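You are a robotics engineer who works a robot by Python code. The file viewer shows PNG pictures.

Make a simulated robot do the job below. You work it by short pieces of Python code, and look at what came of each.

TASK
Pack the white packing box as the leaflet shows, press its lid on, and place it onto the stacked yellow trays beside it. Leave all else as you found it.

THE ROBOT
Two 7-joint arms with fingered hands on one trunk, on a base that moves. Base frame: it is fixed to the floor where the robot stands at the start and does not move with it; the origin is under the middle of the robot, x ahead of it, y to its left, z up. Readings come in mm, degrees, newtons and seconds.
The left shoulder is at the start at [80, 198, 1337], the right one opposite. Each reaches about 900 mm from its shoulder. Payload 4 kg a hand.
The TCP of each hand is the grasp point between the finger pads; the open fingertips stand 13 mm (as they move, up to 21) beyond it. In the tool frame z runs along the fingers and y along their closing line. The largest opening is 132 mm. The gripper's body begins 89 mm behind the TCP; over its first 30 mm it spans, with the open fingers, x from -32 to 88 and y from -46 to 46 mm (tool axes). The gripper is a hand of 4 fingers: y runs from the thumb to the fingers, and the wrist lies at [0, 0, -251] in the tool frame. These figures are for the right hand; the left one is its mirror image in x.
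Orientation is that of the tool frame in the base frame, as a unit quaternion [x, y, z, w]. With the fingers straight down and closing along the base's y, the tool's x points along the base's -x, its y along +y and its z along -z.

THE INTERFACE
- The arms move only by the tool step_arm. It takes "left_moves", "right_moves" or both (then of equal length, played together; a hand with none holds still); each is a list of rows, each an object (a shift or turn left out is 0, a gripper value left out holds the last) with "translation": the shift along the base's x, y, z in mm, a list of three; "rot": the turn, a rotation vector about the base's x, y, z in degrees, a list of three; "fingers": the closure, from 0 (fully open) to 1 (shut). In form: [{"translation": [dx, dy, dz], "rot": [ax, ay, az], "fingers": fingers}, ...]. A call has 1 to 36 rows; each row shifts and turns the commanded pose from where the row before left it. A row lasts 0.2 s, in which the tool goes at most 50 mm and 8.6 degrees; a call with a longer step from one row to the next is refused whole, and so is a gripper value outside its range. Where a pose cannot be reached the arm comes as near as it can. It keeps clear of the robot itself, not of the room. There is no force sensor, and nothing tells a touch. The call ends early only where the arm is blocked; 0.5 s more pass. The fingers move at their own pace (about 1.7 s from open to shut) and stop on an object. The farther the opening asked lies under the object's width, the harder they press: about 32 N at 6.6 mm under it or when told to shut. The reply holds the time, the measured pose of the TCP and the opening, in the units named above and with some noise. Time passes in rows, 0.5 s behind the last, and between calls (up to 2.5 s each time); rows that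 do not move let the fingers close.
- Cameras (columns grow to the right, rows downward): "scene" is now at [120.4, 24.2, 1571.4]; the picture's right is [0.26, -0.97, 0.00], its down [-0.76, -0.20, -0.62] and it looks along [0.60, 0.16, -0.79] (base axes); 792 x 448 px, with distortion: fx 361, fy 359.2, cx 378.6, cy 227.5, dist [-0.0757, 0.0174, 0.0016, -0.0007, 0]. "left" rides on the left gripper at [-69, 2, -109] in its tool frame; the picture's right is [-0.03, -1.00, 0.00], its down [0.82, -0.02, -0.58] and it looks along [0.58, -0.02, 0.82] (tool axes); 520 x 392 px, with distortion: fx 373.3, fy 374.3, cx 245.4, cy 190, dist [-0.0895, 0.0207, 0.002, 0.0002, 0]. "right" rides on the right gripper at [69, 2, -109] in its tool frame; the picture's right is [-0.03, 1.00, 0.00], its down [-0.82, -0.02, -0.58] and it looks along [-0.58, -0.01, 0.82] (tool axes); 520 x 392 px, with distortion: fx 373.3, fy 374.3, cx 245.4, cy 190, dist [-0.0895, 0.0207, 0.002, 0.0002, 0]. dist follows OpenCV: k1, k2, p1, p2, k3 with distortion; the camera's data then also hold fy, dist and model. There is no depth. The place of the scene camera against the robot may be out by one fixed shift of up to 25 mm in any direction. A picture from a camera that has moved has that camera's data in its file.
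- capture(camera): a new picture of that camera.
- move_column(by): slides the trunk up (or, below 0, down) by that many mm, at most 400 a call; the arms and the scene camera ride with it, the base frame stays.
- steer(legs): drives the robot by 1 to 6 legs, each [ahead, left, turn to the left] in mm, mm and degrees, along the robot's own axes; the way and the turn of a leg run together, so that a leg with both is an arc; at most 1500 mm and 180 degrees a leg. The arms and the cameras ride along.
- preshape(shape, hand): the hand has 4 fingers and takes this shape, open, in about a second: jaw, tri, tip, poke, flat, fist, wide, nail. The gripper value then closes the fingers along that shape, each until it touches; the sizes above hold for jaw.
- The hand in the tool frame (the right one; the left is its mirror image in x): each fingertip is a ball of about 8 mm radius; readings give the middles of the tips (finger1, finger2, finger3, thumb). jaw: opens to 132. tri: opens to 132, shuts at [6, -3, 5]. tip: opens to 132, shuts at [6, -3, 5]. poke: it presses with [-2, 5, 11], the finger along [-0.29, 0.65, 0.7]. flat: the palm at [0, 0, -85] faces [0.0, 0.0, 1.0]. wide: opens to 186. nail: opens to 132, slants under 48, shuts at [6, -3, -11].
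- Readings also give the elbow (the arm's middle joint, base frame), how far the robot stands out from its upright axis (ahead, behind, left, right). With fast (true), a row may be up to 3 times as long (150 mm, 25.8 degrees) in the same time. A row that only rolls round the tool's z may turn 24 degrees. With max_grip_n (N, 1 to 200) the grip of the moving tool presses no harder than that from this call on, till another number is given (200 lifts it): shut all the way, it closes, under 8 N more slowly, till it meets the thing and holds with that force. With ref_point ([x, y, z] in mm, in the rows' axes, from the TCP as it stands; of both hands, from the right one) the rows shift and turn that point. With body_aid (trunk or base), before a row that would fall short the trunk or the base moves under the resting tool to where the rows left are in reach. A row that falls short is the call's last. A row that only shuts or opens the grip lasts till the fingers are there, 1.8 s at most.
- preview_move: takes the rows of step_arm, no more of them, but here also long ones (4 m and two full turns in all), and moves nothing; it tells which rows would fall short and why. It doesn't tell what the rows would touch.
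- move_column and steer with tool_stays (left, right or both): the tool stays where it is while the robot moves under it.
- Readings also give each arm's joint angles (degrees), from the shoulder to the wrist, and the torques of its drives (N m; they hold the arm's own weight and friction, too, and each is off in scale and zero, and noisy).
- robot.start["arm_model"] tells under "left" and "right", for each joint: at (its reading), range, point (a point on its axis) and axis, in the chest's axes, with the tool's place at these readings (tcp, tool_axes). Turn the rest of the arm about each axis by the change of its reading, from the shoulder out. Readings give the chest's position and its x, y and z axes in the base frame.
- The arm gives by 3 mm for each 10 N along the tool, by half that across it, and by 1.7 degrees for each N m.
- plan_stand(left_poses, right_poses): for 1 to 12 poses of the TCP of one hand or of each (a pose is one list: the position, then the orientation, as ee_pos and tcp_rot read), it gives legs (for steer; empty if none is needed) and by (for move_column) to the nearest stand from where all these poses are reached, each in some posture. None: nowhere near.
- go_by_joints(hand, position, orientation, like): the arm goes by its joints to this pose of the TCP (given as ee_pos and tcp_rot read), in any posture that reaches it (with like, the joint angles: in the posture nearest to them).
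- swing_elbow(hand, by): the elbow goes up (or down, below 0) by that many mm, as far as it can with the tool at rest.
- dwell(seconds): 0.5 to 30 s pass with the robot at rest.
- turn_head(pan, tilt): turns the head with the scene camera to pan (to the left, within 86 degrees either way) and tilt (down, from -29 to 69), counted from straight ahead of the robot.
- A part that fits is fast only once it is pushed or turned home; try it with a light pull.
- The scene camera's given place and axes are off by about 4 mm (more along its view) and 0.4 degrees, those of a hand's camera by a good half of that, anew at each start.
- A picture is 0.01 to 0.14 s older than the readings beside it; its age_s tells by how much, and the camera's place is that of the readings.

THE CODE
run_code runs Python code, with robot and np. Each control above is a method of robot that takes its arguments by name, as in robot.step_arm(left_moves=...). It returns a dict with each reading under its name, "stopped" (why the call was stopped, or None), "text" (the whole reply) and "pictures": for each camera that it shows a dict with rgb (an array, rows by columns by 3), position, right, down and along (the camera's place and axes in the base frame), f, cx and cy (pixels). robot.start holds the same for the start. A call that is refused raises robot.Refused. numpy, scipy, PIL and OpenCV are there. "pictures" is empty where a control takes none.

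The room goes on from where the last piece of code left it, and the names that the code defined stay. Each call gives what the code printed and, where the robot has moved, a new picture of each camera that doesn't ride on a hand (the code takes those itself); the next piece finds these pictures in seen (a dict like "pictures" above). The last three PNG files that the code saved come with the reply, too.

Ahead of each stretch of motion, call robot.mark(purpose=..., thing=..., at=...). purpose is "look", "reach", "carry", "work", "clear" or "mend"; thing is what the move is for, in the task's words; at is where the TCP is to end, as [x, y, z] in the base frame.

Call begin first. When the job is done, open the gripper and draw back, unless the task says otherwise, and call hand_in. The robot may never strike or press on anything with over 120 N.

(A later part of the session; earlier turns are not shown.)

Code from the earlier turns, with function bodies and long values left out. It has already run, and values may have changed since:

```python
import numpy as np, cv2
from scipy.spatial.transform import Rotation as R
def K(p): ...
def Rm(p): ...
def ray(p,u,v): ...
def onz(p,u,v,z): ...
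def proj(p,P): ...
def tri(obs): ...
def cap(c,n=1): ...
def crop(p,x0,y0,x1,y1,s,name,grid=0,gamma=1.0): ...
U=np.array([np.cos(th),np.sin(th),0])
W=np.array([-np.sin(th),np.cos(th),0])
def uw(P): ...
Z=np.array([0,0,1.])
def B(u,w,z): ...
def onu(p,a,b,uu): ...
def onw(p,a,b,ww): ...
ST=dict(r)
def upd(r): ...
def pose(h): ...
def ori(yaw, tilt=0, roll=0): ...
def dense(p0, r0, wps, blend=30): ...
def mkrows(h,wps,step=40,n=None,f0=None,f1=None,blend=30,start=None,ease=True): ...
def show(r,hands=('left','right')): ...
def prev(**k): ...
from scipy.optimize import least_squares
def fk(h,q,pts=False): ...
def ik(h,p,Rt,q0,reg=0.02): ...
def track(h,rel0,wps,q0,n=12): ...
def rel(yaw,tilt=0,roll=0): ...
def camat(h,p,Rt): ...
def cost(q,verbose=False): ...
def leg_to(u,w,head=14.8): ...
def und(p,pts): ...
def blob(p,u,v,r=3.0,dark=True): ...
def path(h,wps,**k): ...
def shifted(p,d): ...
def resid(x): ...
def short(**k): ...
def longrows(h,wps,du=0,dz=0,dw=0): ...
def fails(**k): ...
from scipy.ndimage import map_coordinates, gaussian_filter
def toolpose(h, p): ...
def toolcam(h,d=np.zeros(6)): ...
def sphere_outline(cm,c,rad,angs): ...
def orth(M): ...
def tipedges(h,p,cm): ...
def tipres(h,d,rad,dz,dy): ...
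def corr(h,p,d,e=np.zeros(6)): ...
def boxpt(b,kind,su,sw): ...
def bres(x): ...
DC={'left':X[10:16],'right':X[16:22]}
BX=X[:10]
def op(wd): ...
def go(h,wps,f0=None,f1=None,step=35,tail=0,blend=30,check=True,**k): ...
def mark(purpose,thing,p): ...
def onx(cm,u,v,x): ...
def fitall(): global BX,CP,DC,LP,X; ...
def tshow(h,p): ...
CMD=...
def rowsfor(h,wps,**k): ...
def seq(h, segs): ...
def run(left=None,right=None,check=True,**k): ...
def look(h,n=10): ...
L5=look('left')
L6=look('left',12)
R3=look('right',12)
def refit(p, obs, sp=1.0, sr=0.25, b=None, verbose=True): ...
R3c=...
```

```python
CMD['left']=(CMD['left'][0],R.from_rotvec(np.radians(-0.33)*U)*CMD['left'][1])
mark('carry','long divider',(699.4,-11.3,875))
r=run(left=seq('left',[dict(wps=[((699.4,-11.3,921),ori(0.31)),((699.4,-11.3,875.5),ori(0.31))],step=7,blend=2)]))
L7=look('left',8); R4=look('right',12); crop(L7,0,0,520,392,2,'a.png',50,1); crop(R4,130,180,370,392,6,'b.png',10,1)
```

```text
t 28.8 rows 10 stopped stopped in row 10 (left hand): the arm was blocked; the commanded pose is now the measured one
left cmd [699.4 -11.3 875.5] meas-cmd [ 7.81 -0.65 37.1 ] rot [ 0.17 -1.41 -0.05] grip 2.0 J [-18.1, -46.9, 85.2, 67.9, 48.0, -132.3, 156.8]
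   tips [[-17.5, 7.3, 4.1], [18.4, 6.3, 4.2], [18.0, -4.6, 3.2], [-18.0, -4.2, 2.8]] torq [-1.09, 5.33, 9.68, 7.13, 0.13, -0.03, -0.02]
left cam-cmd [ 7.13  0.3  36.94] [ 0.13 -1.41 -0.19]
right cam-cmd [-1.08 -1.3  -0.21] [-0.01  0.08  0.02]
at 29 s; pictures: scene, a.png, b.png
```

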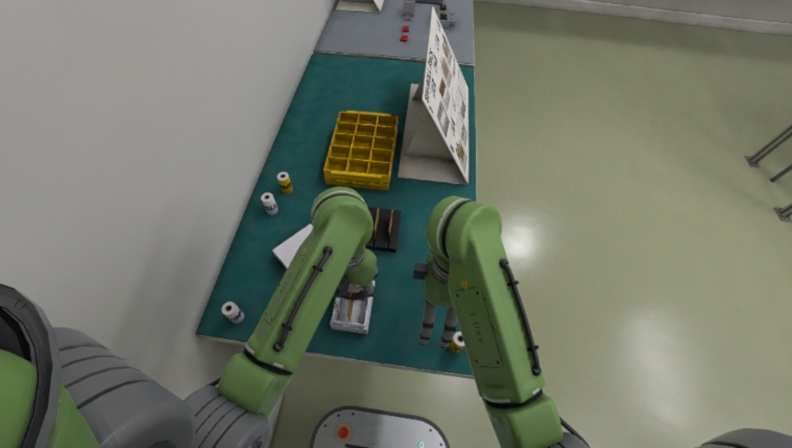

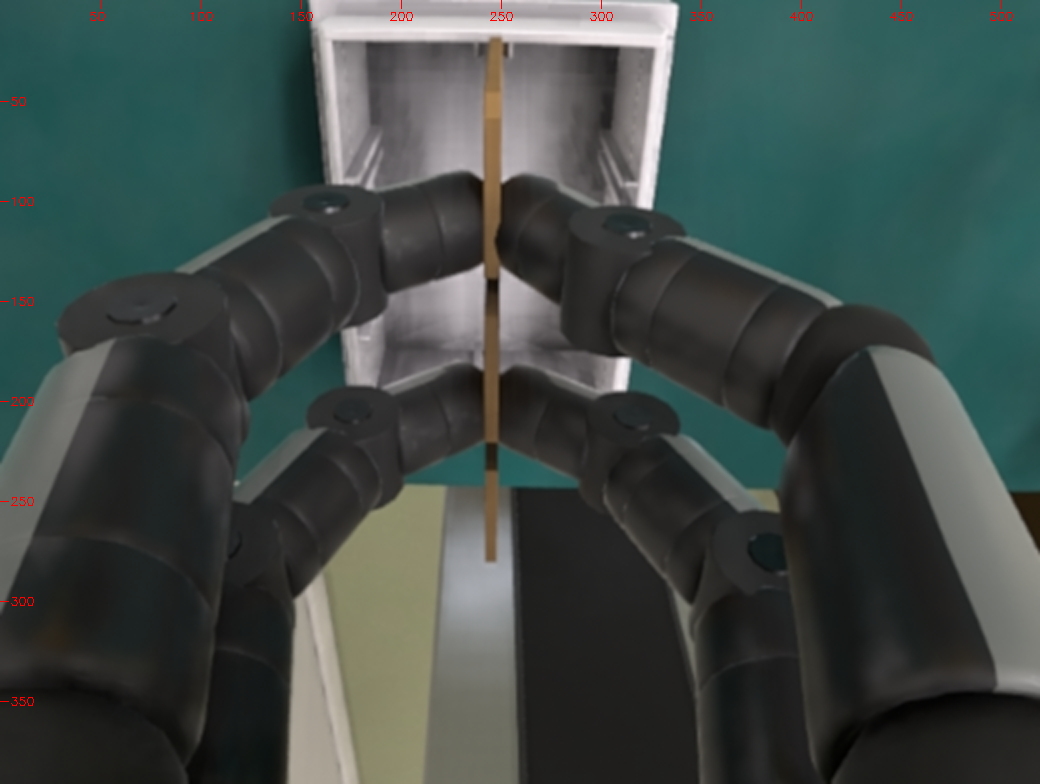

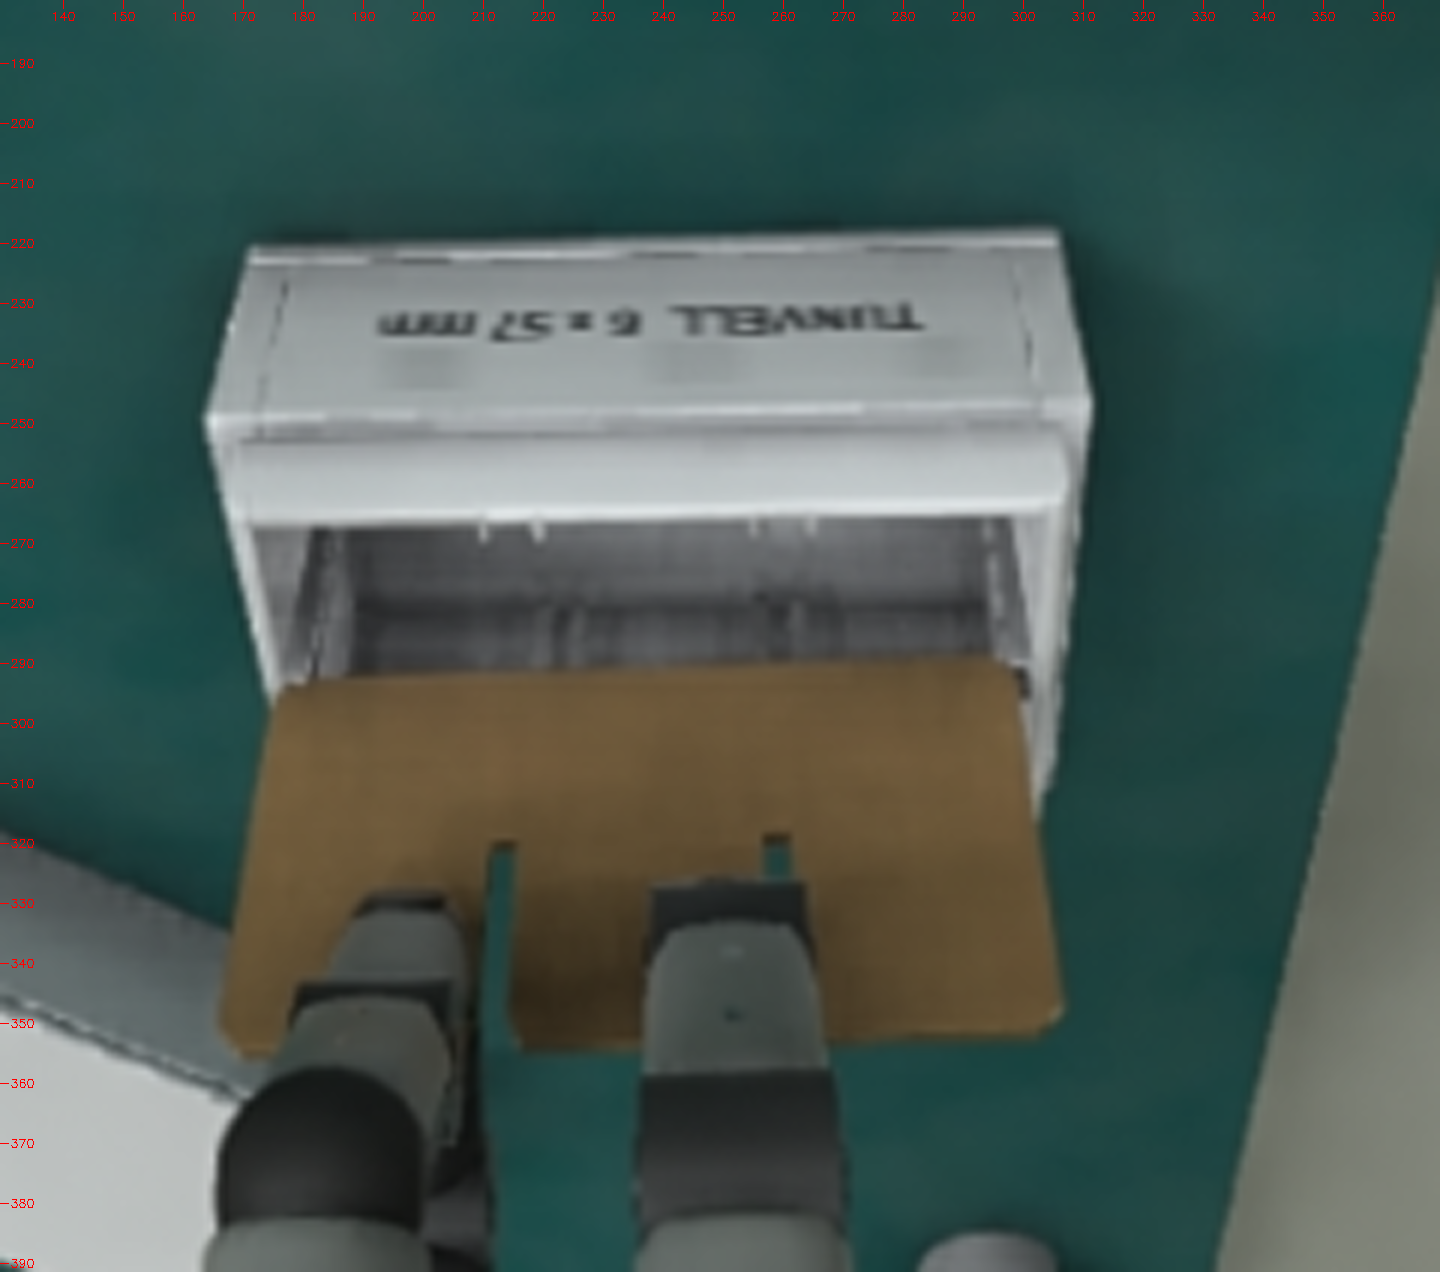

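```python
print(r['text'])
def withimg(c,p): q=dict(c); q['rgb']=p['rgb']; return q
def fitbox(cam,obs):
    def f(x):
        b=BX.copy(); b[:3]=x; return (proj(cam,[boxpt(b,*o[:3]) for o in obs])-[o[3:] for o in obs]).ravel()
    s=least_squares(f,BX[:3]); print('box',s.x,'res',s.fun.round(1)); b=BX.copy(); b[:3]=s.x; return b
R4c=withimg(R3c,R4)
BX=fitbox(R4c,[('f',1,-1,171.3,220.3),('f',-1,-1,306,217.5),('s',1,-1,163.7,248.3),('s',-1,-1,311.8,245.7),('r',1,-1,171.2,267),('r',-1,-1,304.3,264.5)])
for u,v in [(174.8,296.2),(177.5,293.7),(296.2,289.2),(299.2,291.5),(165.8,350.3),(307,347.8),(213.5,320),(259.2,318.3)]: print(uw(onw(R4c,u,v,BX[1]-1.5)))
crop(R4,160,275,200,315,20,'a.png',5,1.2); crop(R4,280,275,320,315,20,'b.png',5,1.2); crop(L7,215,0,285,70,12,'c.png',5,1.4)
```

```text
clock: 28.8
left_ee_pos: [686.8, 169.1, 912.6]
left_tcp_rot: [-0.131, 0.991, 0.003, 0.012]
left_grip_width: 2.0
left_shape: jaw
left_fingertips: [[-17.5, 7.3, 4.1], [18.4, 6.3, 4.2], [18.0, -4.6, 3.2], [-18.0, -4.2, 2.8]]
left_joint angles: [-18.1, -46.9, 85.2, 67.9, 48.0, -132.3, 156.8]
left_joint torques: [-1.09, 5.33, 9.68, 7.13, 0.13, -0.03, -0.02]
left_elbow: [376.7, 184.1, 1114.0]
right_ee_pos: [708.1, 5.4, 946.1]
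right_tcp_rot: [0.793, -0.609, 0.003, -0.001]
right_grip_width: 131.8
right_shape: jaw
right_fingertips: [[18.0, 74.1, 4.3], [-17.6, 74.1, 5.1], [-18.2, -74.1, 4.7], [18.7, -74.4, 4.7]]
right_joint angles: [-25.5, -42.2, 80.8, 75.7, 116.7, 151.3, -37.7]
right_joint torques: [1.31, 7.2, 12.85, 5.27, -0.13, 0.11, 0.11]
right_elbow: [487.3, -183.5, 1104.9]
left joints allow a turn about the tool's z of: [350.0, -20.0]
trunk travel left (down, up): [-749.0, 91.0]
robot x, y, heading: [338.7, -27.8, 14.8]
stands out: [476.0, 275.0, 305.0, 322.0]
chest position: [340.0, -26.6, 1337.8]
chest axes: [[0.9673, 0.2537, -0.0006], [-0.2537, 0.9673, 0.0001], [0.0006, 0.0001, 1.0]]
head pan, tilt: [8.1, 58.0]
stopped in row 10 (left hand): the arm was blocked; the commanded pose is now the measured one
box [697.68 -11.19   0.12] res [-0.1 -0.2 -0.1 -0.1  0.4 -0.1 -0.3 -0.3  0.4  0.1 -0.3  0.3]
[747.16 -12.69 868.8 ]
[745.41 -12.69 866.4 ]
[653.55 -12.69 863.65]
[651.48 -12.69 865.95]
[746.38 -12.69 914.44]
[651.41 -12.69 913.65]
[715.74 -12.69 890.52]
[682.83 -12.69 889.55]
at 29 s; pictures: a.png, b.png, c.png
```

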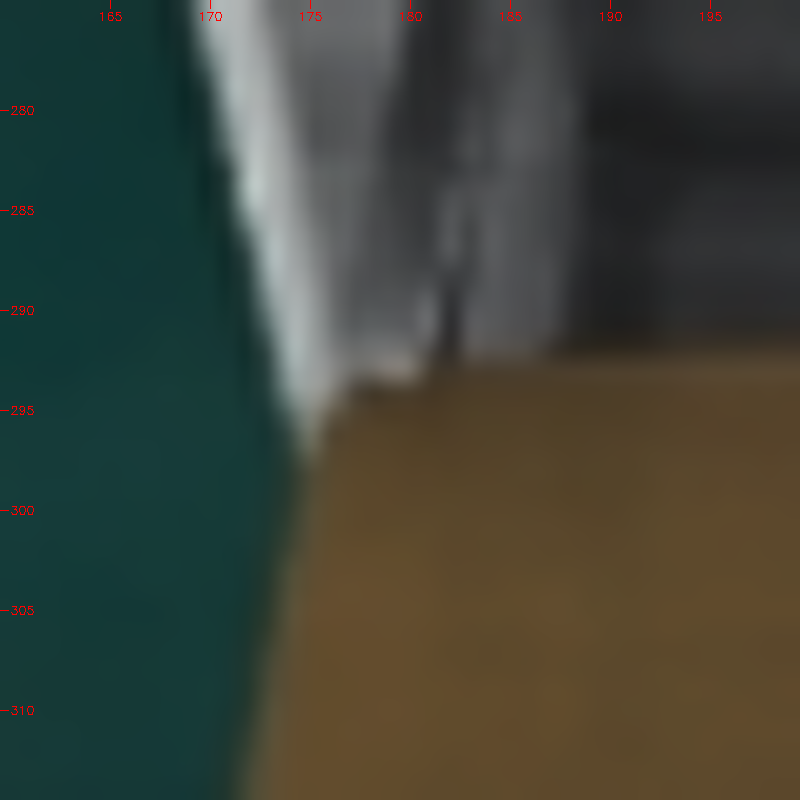

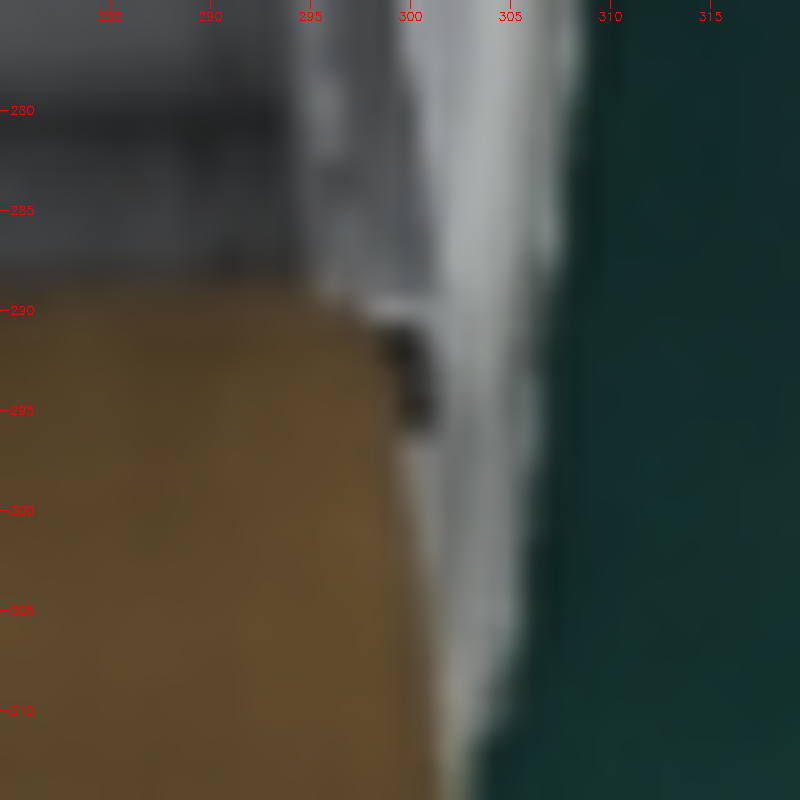

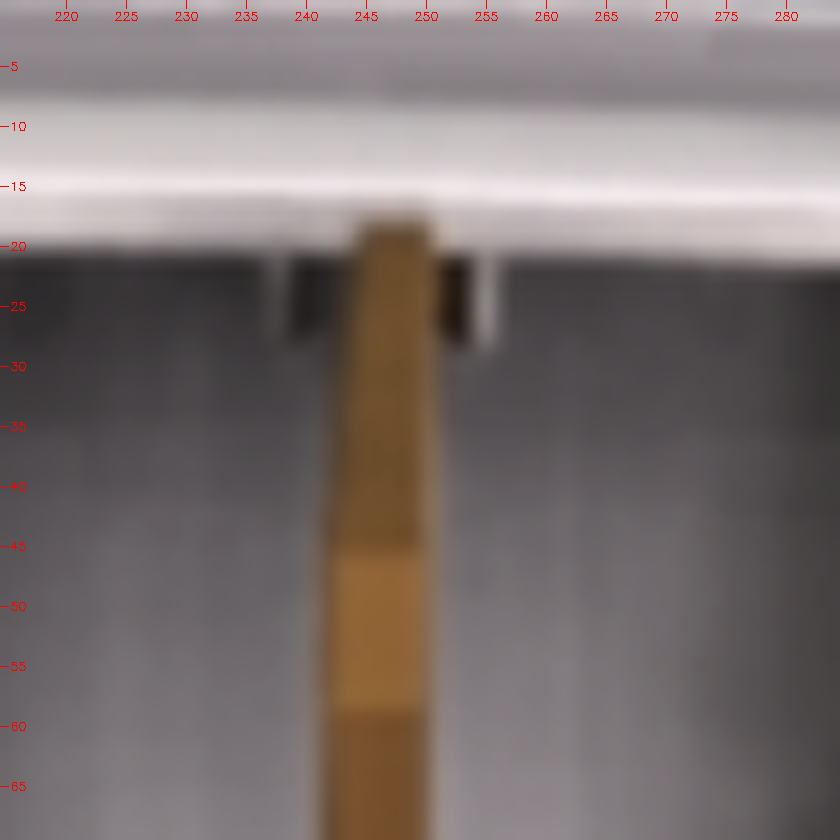

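```python
CMD['left']=(B(706.9,-11.4,912.5),R.from_rotvec(np.radians(0.15*U-1.41*W-0.12*Z))*ori(0.31))
mark('mend','long divider',(706.3,-11.2,914.5))
r=run(left=seq('left',[dict(wps=[((706.3,-11.2,914.5),ori(0.15))],n=2)]))
L8=look('left',8); R5=look('right',12); crop(R5,155,240,325,365,8,'a.png',10,1); crop(L8,150,0,350,80,7,'b.png',10,1.4)
```

```text
t 29.5 rows 2 stopped None
left cmd [706.3 -11.2 914.5] meas-cmd [-0.4  -0.61  0.2 ] rot [-0.16 -0.33 -0.  ] grip 1.7 J [-17.7, -46.7, 86.5, 66.2, 49.5, -133.8, 157.6]
   tips [[-17.5, 7.3, 4.1], [18.4, 6.3, 4.2], [18.0, -4.6, 3.2], [-19.5, -4.2, 3.0]] torq [-1.14, 6.51, 10.9, 7.89, 0.08, -0.1, 0.03]
left cam-cmd [-1.11 -1.39  0.6 ] [-0.17 -0.26 -0.06]
right cam-cmd [-0.85 -1.3  -0.12] [-0.02  0.12  0.03]
at 30 s; pictures: scene, a.png, b.png
```

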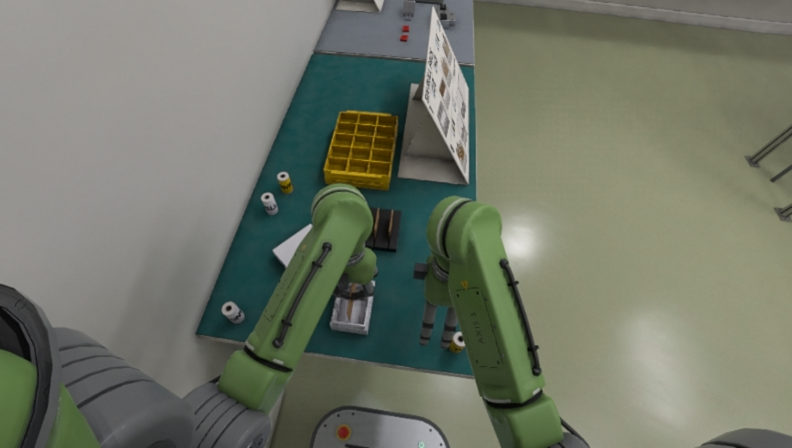

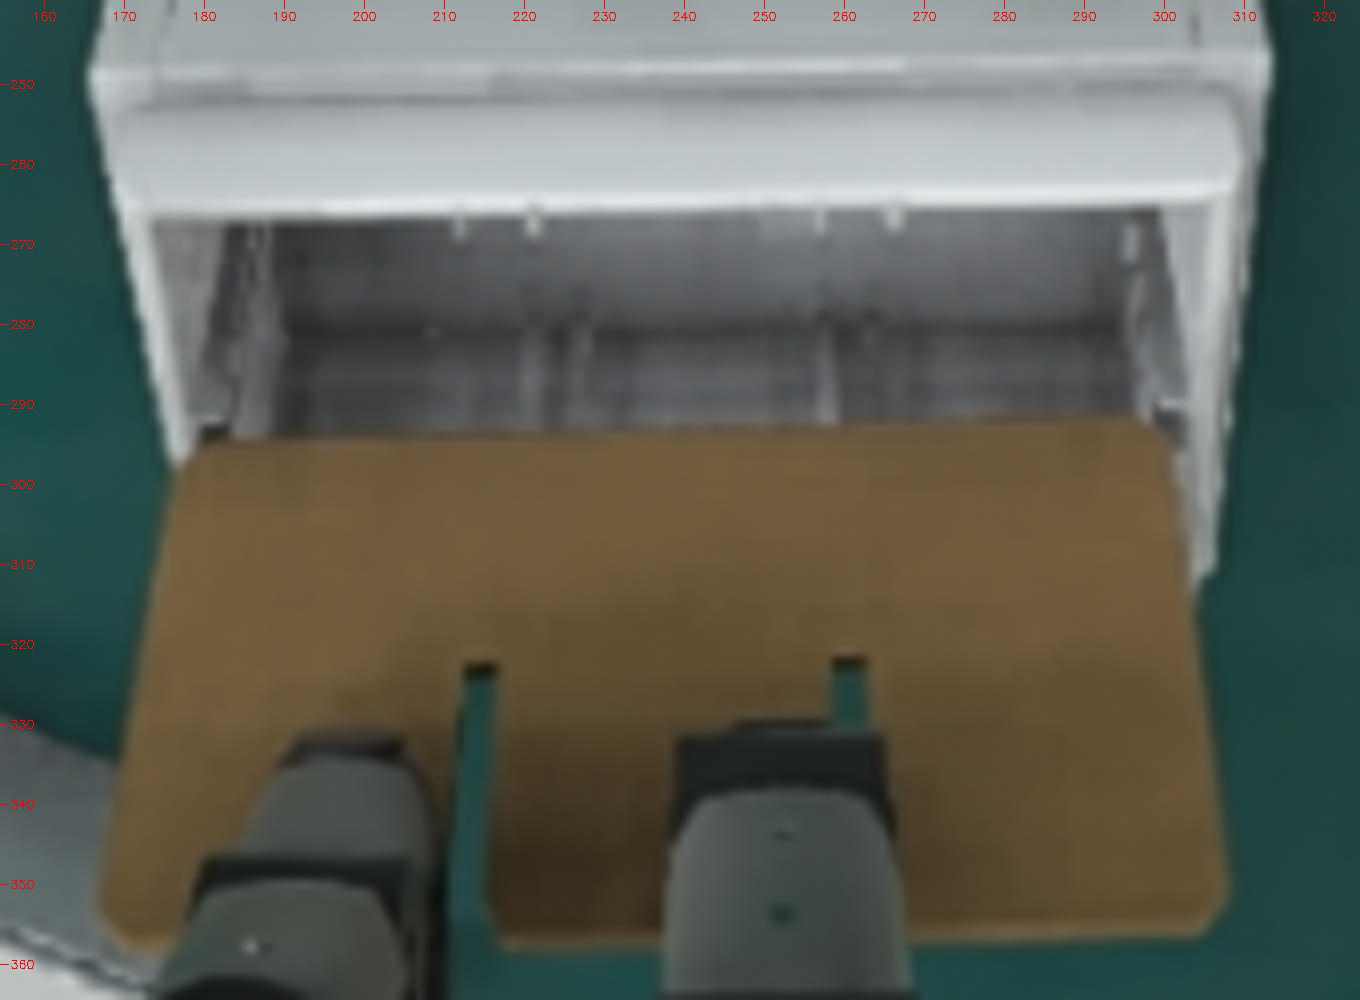

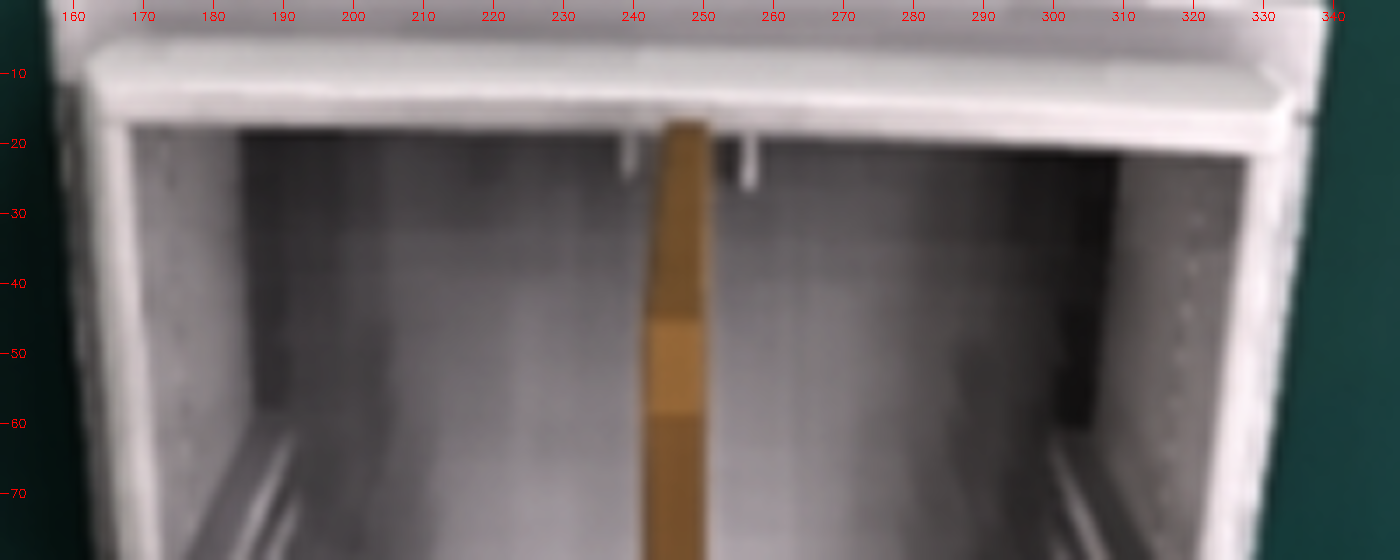

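```python
def edge(p,a,b,n=12,half=2.5,chan=None):
    # sub-pixel edge points across the segment a-b
    im=p['rgb'].astype(float); a=np.array(a,float); b=np.array(b,float); d=(b-a)/np.linalg.norm(b-a); nn=np.array([-d[1],d[0]]); out=[]
    ts=np.arange(-half,half+.01,.1)
    for t in np.linspace(0,1,n):
        c=a+(b-a)*t
        prof=np.stack([np.mean([map_coordinates(im[...,k],[c[1]+o*d[1]+ts*nn[1],c[0]+o*d[0]+ts*nn[0]],order=3,mode='nearest') for o in(-1,0,1)],0) for k in range(3)],1)
        g=np.linalg.norm(np.gradient(prof,axis=0),axis=1) if chan is None else np.abs(np.gradient(prof@chan))
        wt=np.clip(g-.6*g.max(),0,None); out.append(c+nn*(wt@ts)/wt.sum())
    return np.array(out)
R5c=withimg(R3c,R5)
BX=fitbox(R5c,[('s',1,-1,165.5,247.6),('s',-1,-1,313.6,245.5),('r',1,-1,173.3,266.8),('r',-1,-1,306,264.9)])
wf=BX[1]-1.5; RB=np.array([1,0,-1.])
def linefit(c,pts,f,ax):
    P=np.array([uw(f(c,u,v)) for u,v in pts]); return P
ow=lambda c,u,v: onw(c,u,v,wf)
for nm,a,b in [('far side',(175.3,302),(168,346)),('near side',(301.6,299),(308,347))]:
    P=linefit(R5c,edge(R5c,a,b,chan=RB),ow,0); k=np.polyfit(P[:,2]-866.5,P[:,0],1); print(nm,'u at rim',k[1],'lean',np.degrees(k[0]))
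P=linefit(R5c,edge(R5c,(190,294.4),(290,291.6),chan=RB),ow,0); k=np.polyfit(P[:,0]-BX[0],P[:,2],1); print('bottom z',k[1],'slope',np.degrees(k[0]))
oz=lambda c,u,v: onz(c,u,v,BX[3]+BX[9])
print('far wall',linefit(R5c,edge(R5c,(173.7,270),(178,290),5),oz,0)[:,0],'near wall',linefit(R5c,edge(R5c,(305.7,268),(303.3,288),5,half=1.5),oz,0)[:,0])
print([uw(ow(R5c,u,v)) for u,v in [(214.6,322.5),(260.8,321.6)]])
```

```text
box [696.5  -11.39  -0.2 ] res [ 0.4  0.1 -0.2 -0.   0.  -0.1 -0.1 -0. ]
far side u at rim 745.8485858117604 lean -0.26903019252632676
near side u at rim 650.5876537252119 lean 0.02240887837138914
bottom z 866.7118597667077 slope 0.9057301857152243
far wall [744.64 744.67 744.77 744.67 744.85] near wall [648.44 648.42 648.35 649.6  648.78]
[array([714.77, -12.89, 892.79]), array([681.76, -12.89, 892.5 ])]
at 30 s; pictures: none, as the robot has not moved
```

```python
CMD['left']=(CMD['left'][0],R.from_rotvec(np.radians(-0.1*U-0.3*W))*CMD['left'][1])
mark('carry','long divider',(704.9,-11.3,875))
r=run(left=seq('left',[dict(wps=[((704.9,-11.3,914.5),ori(-0.15))],n=1),[{'translation':[0,0,0]}],dict(wps=[((704.9,-11.3,907.5),ori(-0.15))],n=3)]))
L9=look('left',8); R6=look('right',12); crop(R6,155,240,325,365,8,'a.png',10,1); crop(L9,150,0,350,80,7,'b.png',10,1.4)
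```

```text
t 30.8 rows 5 stopped None
left cmd [704.9 -11.3 907.5] meas-cmd [-0.38 -0.66  3.2 ] rot [-0.17  0.48 -0.17] grip 1.8 J [-17.5, -46.2, 86.3, 65.2, 50.0, -133.9, 157.0]
   tips [[-17.5, 7.3, 4.1], [18.4, 6.3, 4.2], [18.0, -4.6, 3.2], [-19.5, -4.2, 3.0]] torq [-1.15, 3.54, 7.02, 5.34, 0.38, -0.1, 0.02]
left cam-cmd [-0.76 -0.79  4.02] [-0.21  0.51 -0.25]
right cam-cmd [-1.15 -1.4  -0.21] [-0.01  0.1   0.03]
at 31 s; pictures: scene, a.png, b.png
```

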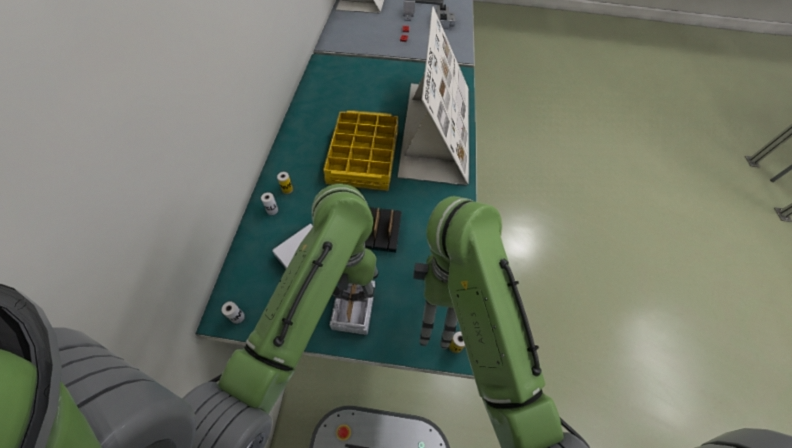

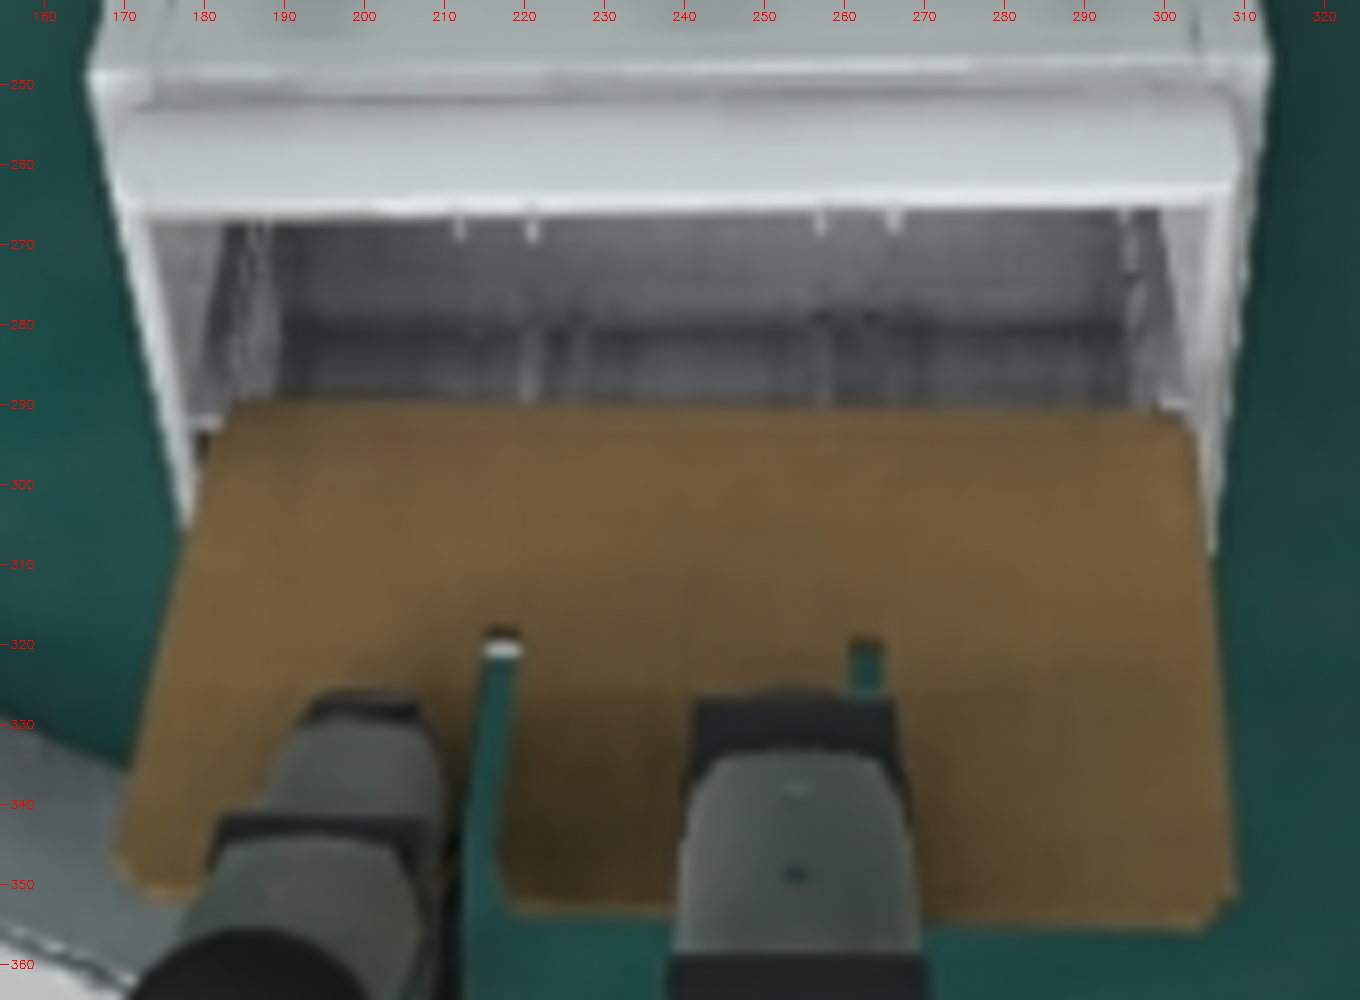

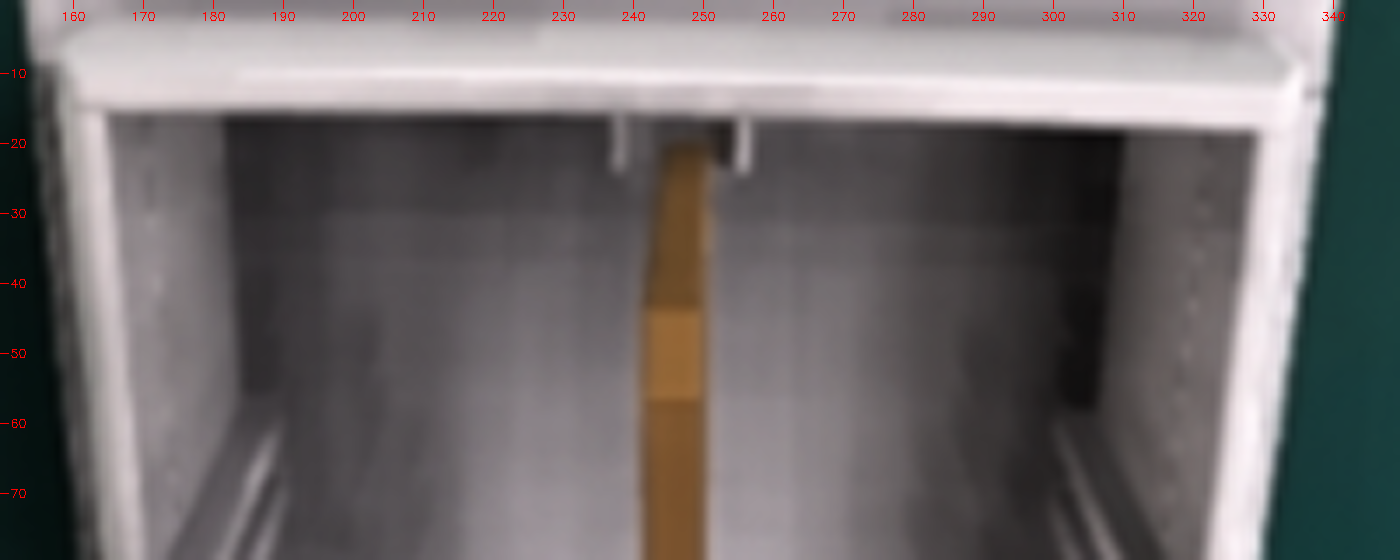

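```python
r=run(left=seq('left',[dict(wps=[((706.1,-11.3,908.5),ori(-0.15))],n=1),[{'translation':[0,0,0]}]]))
L9=look('left',8); R6=look('right',12); crop(R6,155,240,325,365,8,'a.png',10,1); crop(L9,150,0,350,80,7,'b.png',10,1.4)
```

```text
t 31.3 rows 2 stopped None
left cmd [706.1 -11.3 908.5] meas-cmd [-1.15  0.57  2.9 ] rot [-0.14  0.71 -0.17] grip 1.8 J [-17.3, -46.0, 86.5, 64.7, 50.2, -134.2, 157.0]
   tips [[-17.5, 7.3, 4.1], [18.4, 6.3, 4.2], [18.0, -4.6, 3.2], [-19.5, -4.2, 3.0]] torq [-0.43, 4.27, 7.97, 7.02, -0.08, 0.09, -0.04]
left cam-cmd [-0.64  1.13  2.83] [-0.24  0.76 -0.12]
right cam-cmd [-1.23 -1.36 -0.2 ] [-0.    0.09  0.03]
at 31 s; pictures: scene, a.png, b.png
```

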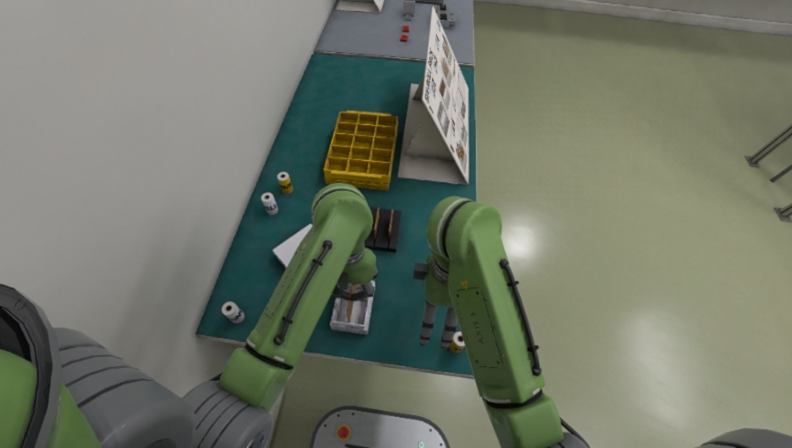

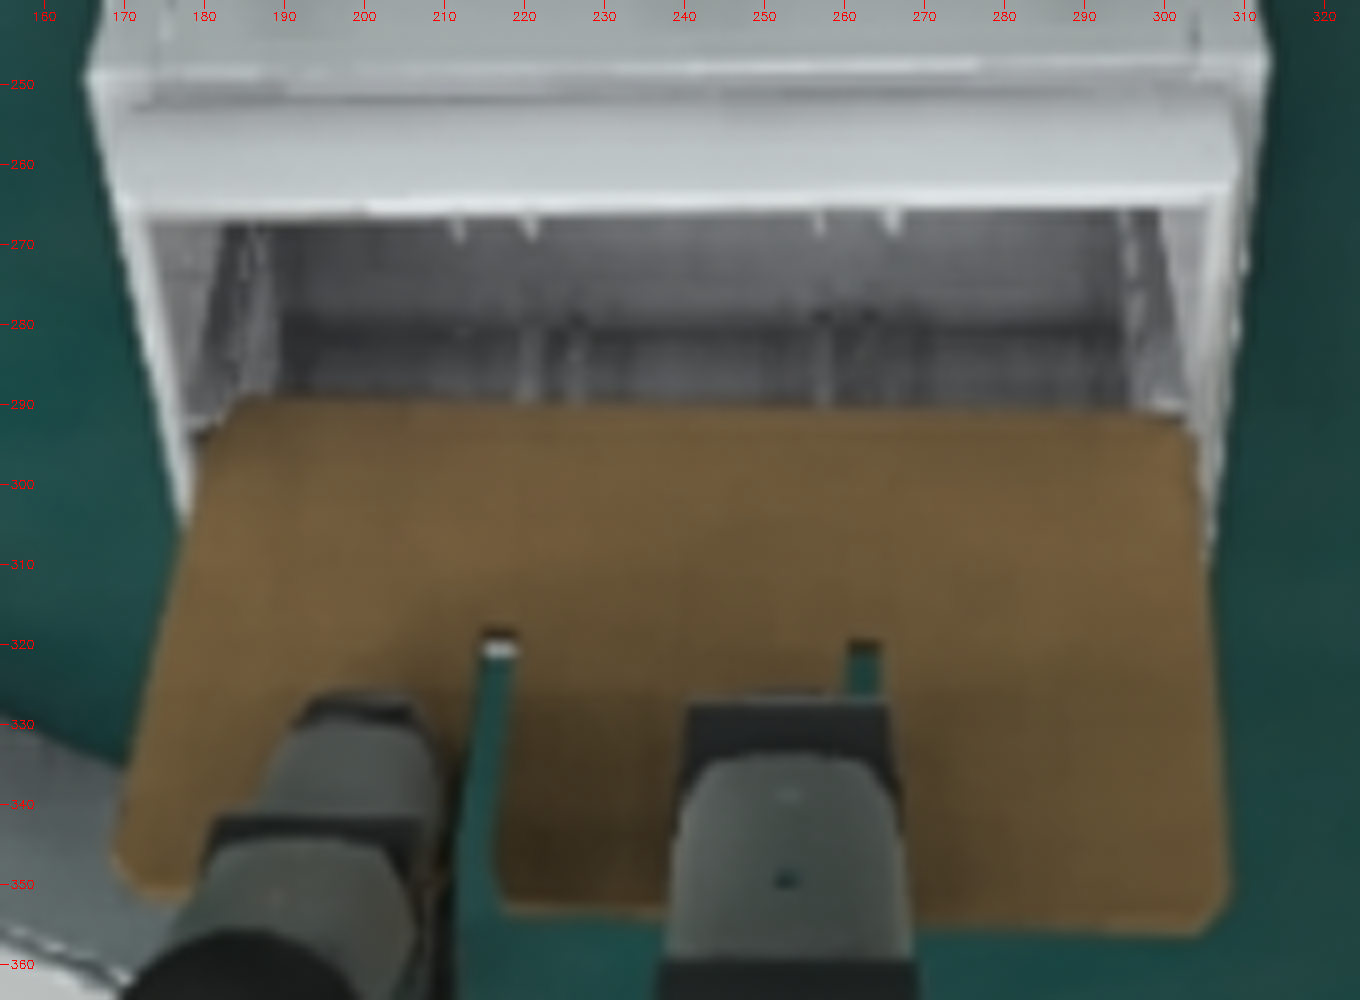

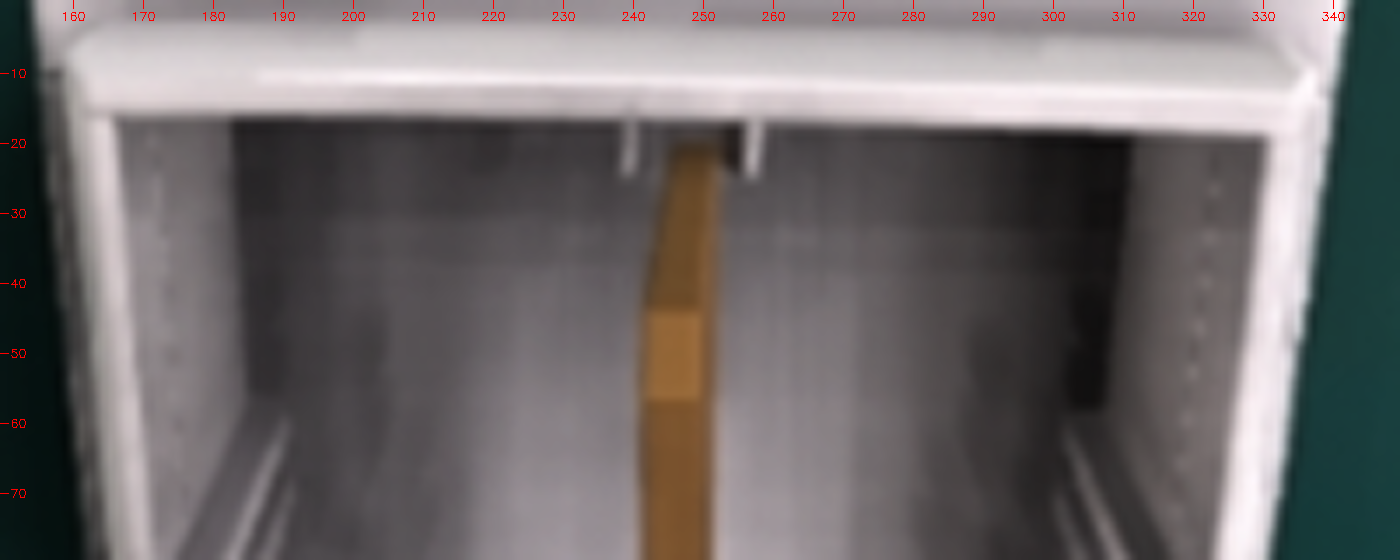

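```python
mark('mend','long divider',(706.6,-11.3,903))
def pit(a,yaw=-0.15): return R.from_rotvec(np.radians(a)*W)*ori(yaw)
r=run(left=seq('left',[dict(wps=[((707,-11.6,911),pit(4))],n=2),dict(wps=[((709.7,-11.6,910.8),pit(4))],n=2),[{'translation':[0,0,0]}],
     dict(wps=[((709.1,-11.6,907),pit(2.8))],n=2),dict(wps=[((706.8,-11.5,903),pit(0))],n=3)]))
L9=look('left',8); R6=look('right',12); crop(R6,155,240,325,365,8,'a.png',10,1); crop(L9,150,0,350,80,7,'b.png',10,1.4)
```

```text
t 33.5 rows 10 stopped None
left cmd [706.8 -11.5 903. ] meas-cmd [-1.24 -0.84 -0.6 ] rot [0.29 0.42 0.05] grip 1.5 J [-17.8, -45.4, 85.3, 64.4, 48.5, -132.4, 156.2]
   tips [[-17.5, 7.3, 4.1], [18.4, 6.3, 4.2], [18.0, -4.6, 3.2], [-19.5, -4.2, 3.0]] torq [-1.55, 5.91, 10.56, 7.92, 0.12, 0.08, -0.01]
left cam-cmd [-2.31  0.4   0.06] [ 0.22  0.63 -0.17]
right cam-cmd [-0.86 -1.28 -0.31] [-0.01  0.13  0.03]
at 33 s; pictures: scene, a.png, b.png
```

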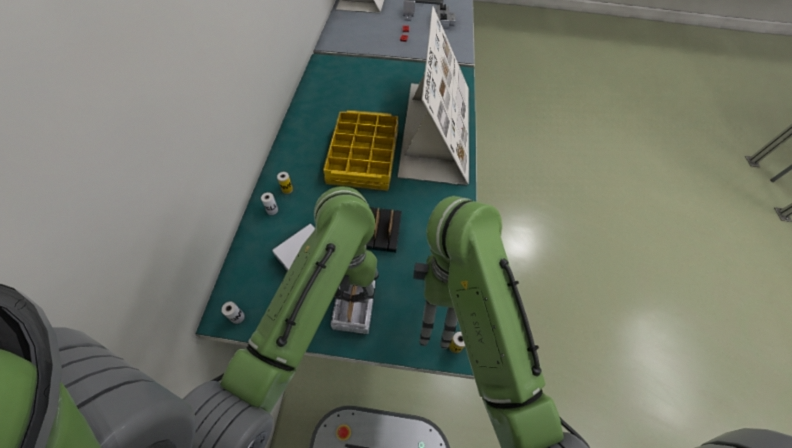

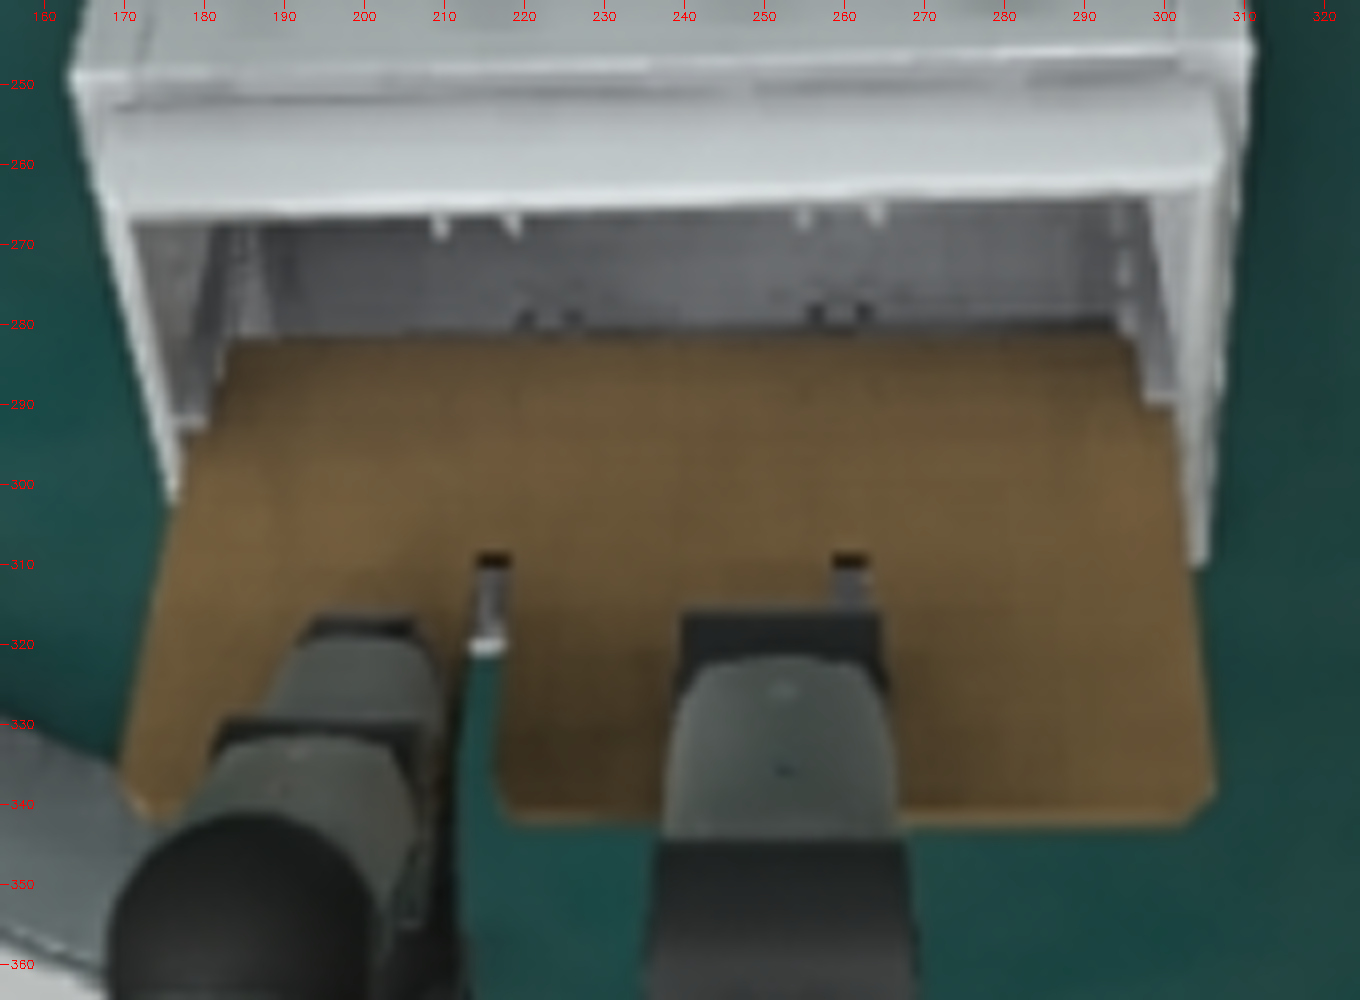

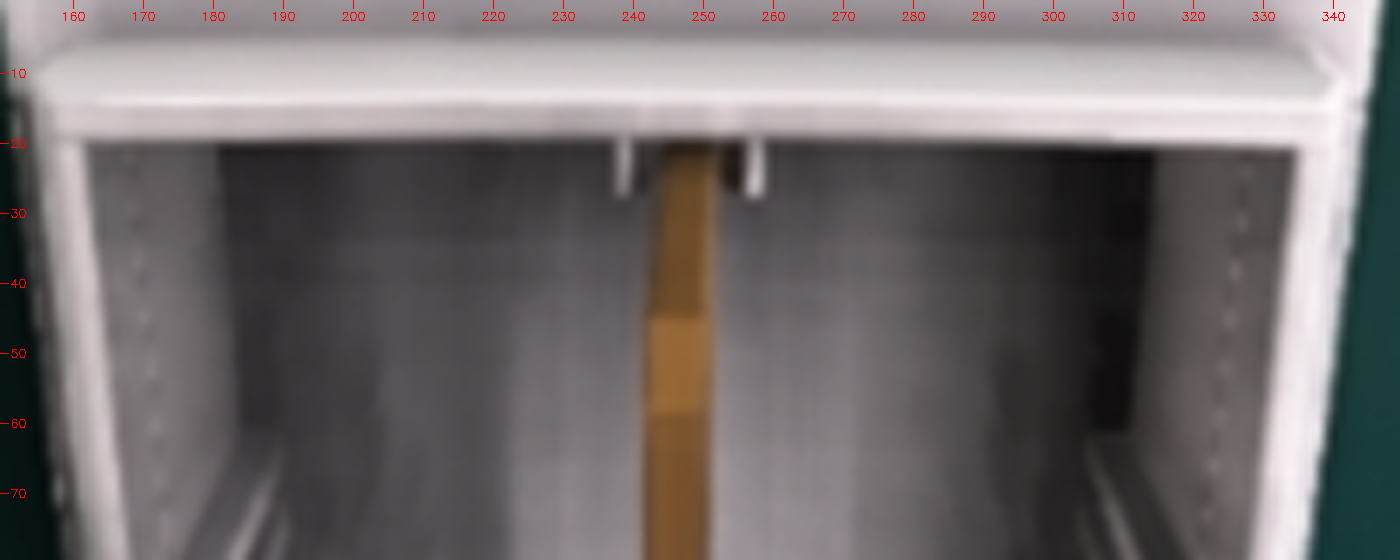

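```python
def lag(h): return uw(pose(h)[0]-CMD[h][0])[2]
def descend(h,u,w,ztarget,o,chunk=12,lim=3.0,rate=4,**k):
    while True:
        z=uw(CMD[h][0])[2]
        if z<=ztarget+.01: return True
        n=int(np.ceil((z-ztarget)/chunk-1e-6)); zn=z-(z-ztarget)/n
        r=run(**{h:seq(h,[dict(wps=[((u,w,zn),o)],n=max(1,int(round((z-zn)/rate))),ease=False)])},**k)
        if r is None or r['stopped'] or lag(h)>lim: print('HALT'); return False
mark('carry','long divider',(705.8,-11.5,874))
descend('left',705.8,-11.5,875,pit(-1.1,0.35),chunk=14)
L9=look('left',8); R6=look('right',12); crop(R6,155,210,325,335,8,'a.png',10,1); crop(L9,0,0,520,392,2,'b.png',50,1.0)
```

```text
t 34.5 rows 4 stopped None
left cmd [705.8 -11.5 889. ] meas-cmd [-1.36 -1.17  0.3 ] rot [ 0.17  0.62 -0.33] grip 1.5 J [-18.3, -45.6, 82.2, 66.3, 45.5, -128.3, 154.4]
   tips [[-17.5, 7.3, 4.1], [18.4, 6.3, 4.2], [18.0, -4.6, 3.2], [-19.5, -4.2, 3.0]] torq [-1.08, 5.32, 10.11, 8.5, 0.17, 0.01, -0.02]
t 35.7 rows 4 stopped None
left cmd [705.8 -11.5 875. ] meas-cmd [-1.2  -1.73  0.  ] rot [ 0.17  0.62 -0.2 ] grip 1.5 J [-18.2, -44.8, 79.8, 66.2, 43.8, -125.5, 152.6]
   tips [[-17.5, 7.3, 4.1], [18.4, 6.3, 4.2], [18.0, -4.6, 3.2], [-19.5, -4.2, 3.0]] torq [-1.21, 5.96, 10.46, 8.59, 0.07, 0.08, 0.08]
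left cam-cmd [-2.46 -1.34 -0.93] [ 0.16  0.58 -0.13]
right cam-cmd [-0.96 -1.35 -0.41] [-0.01  0.12  0.02]
at 36 s; pictures: scene, a.png, b.png
```

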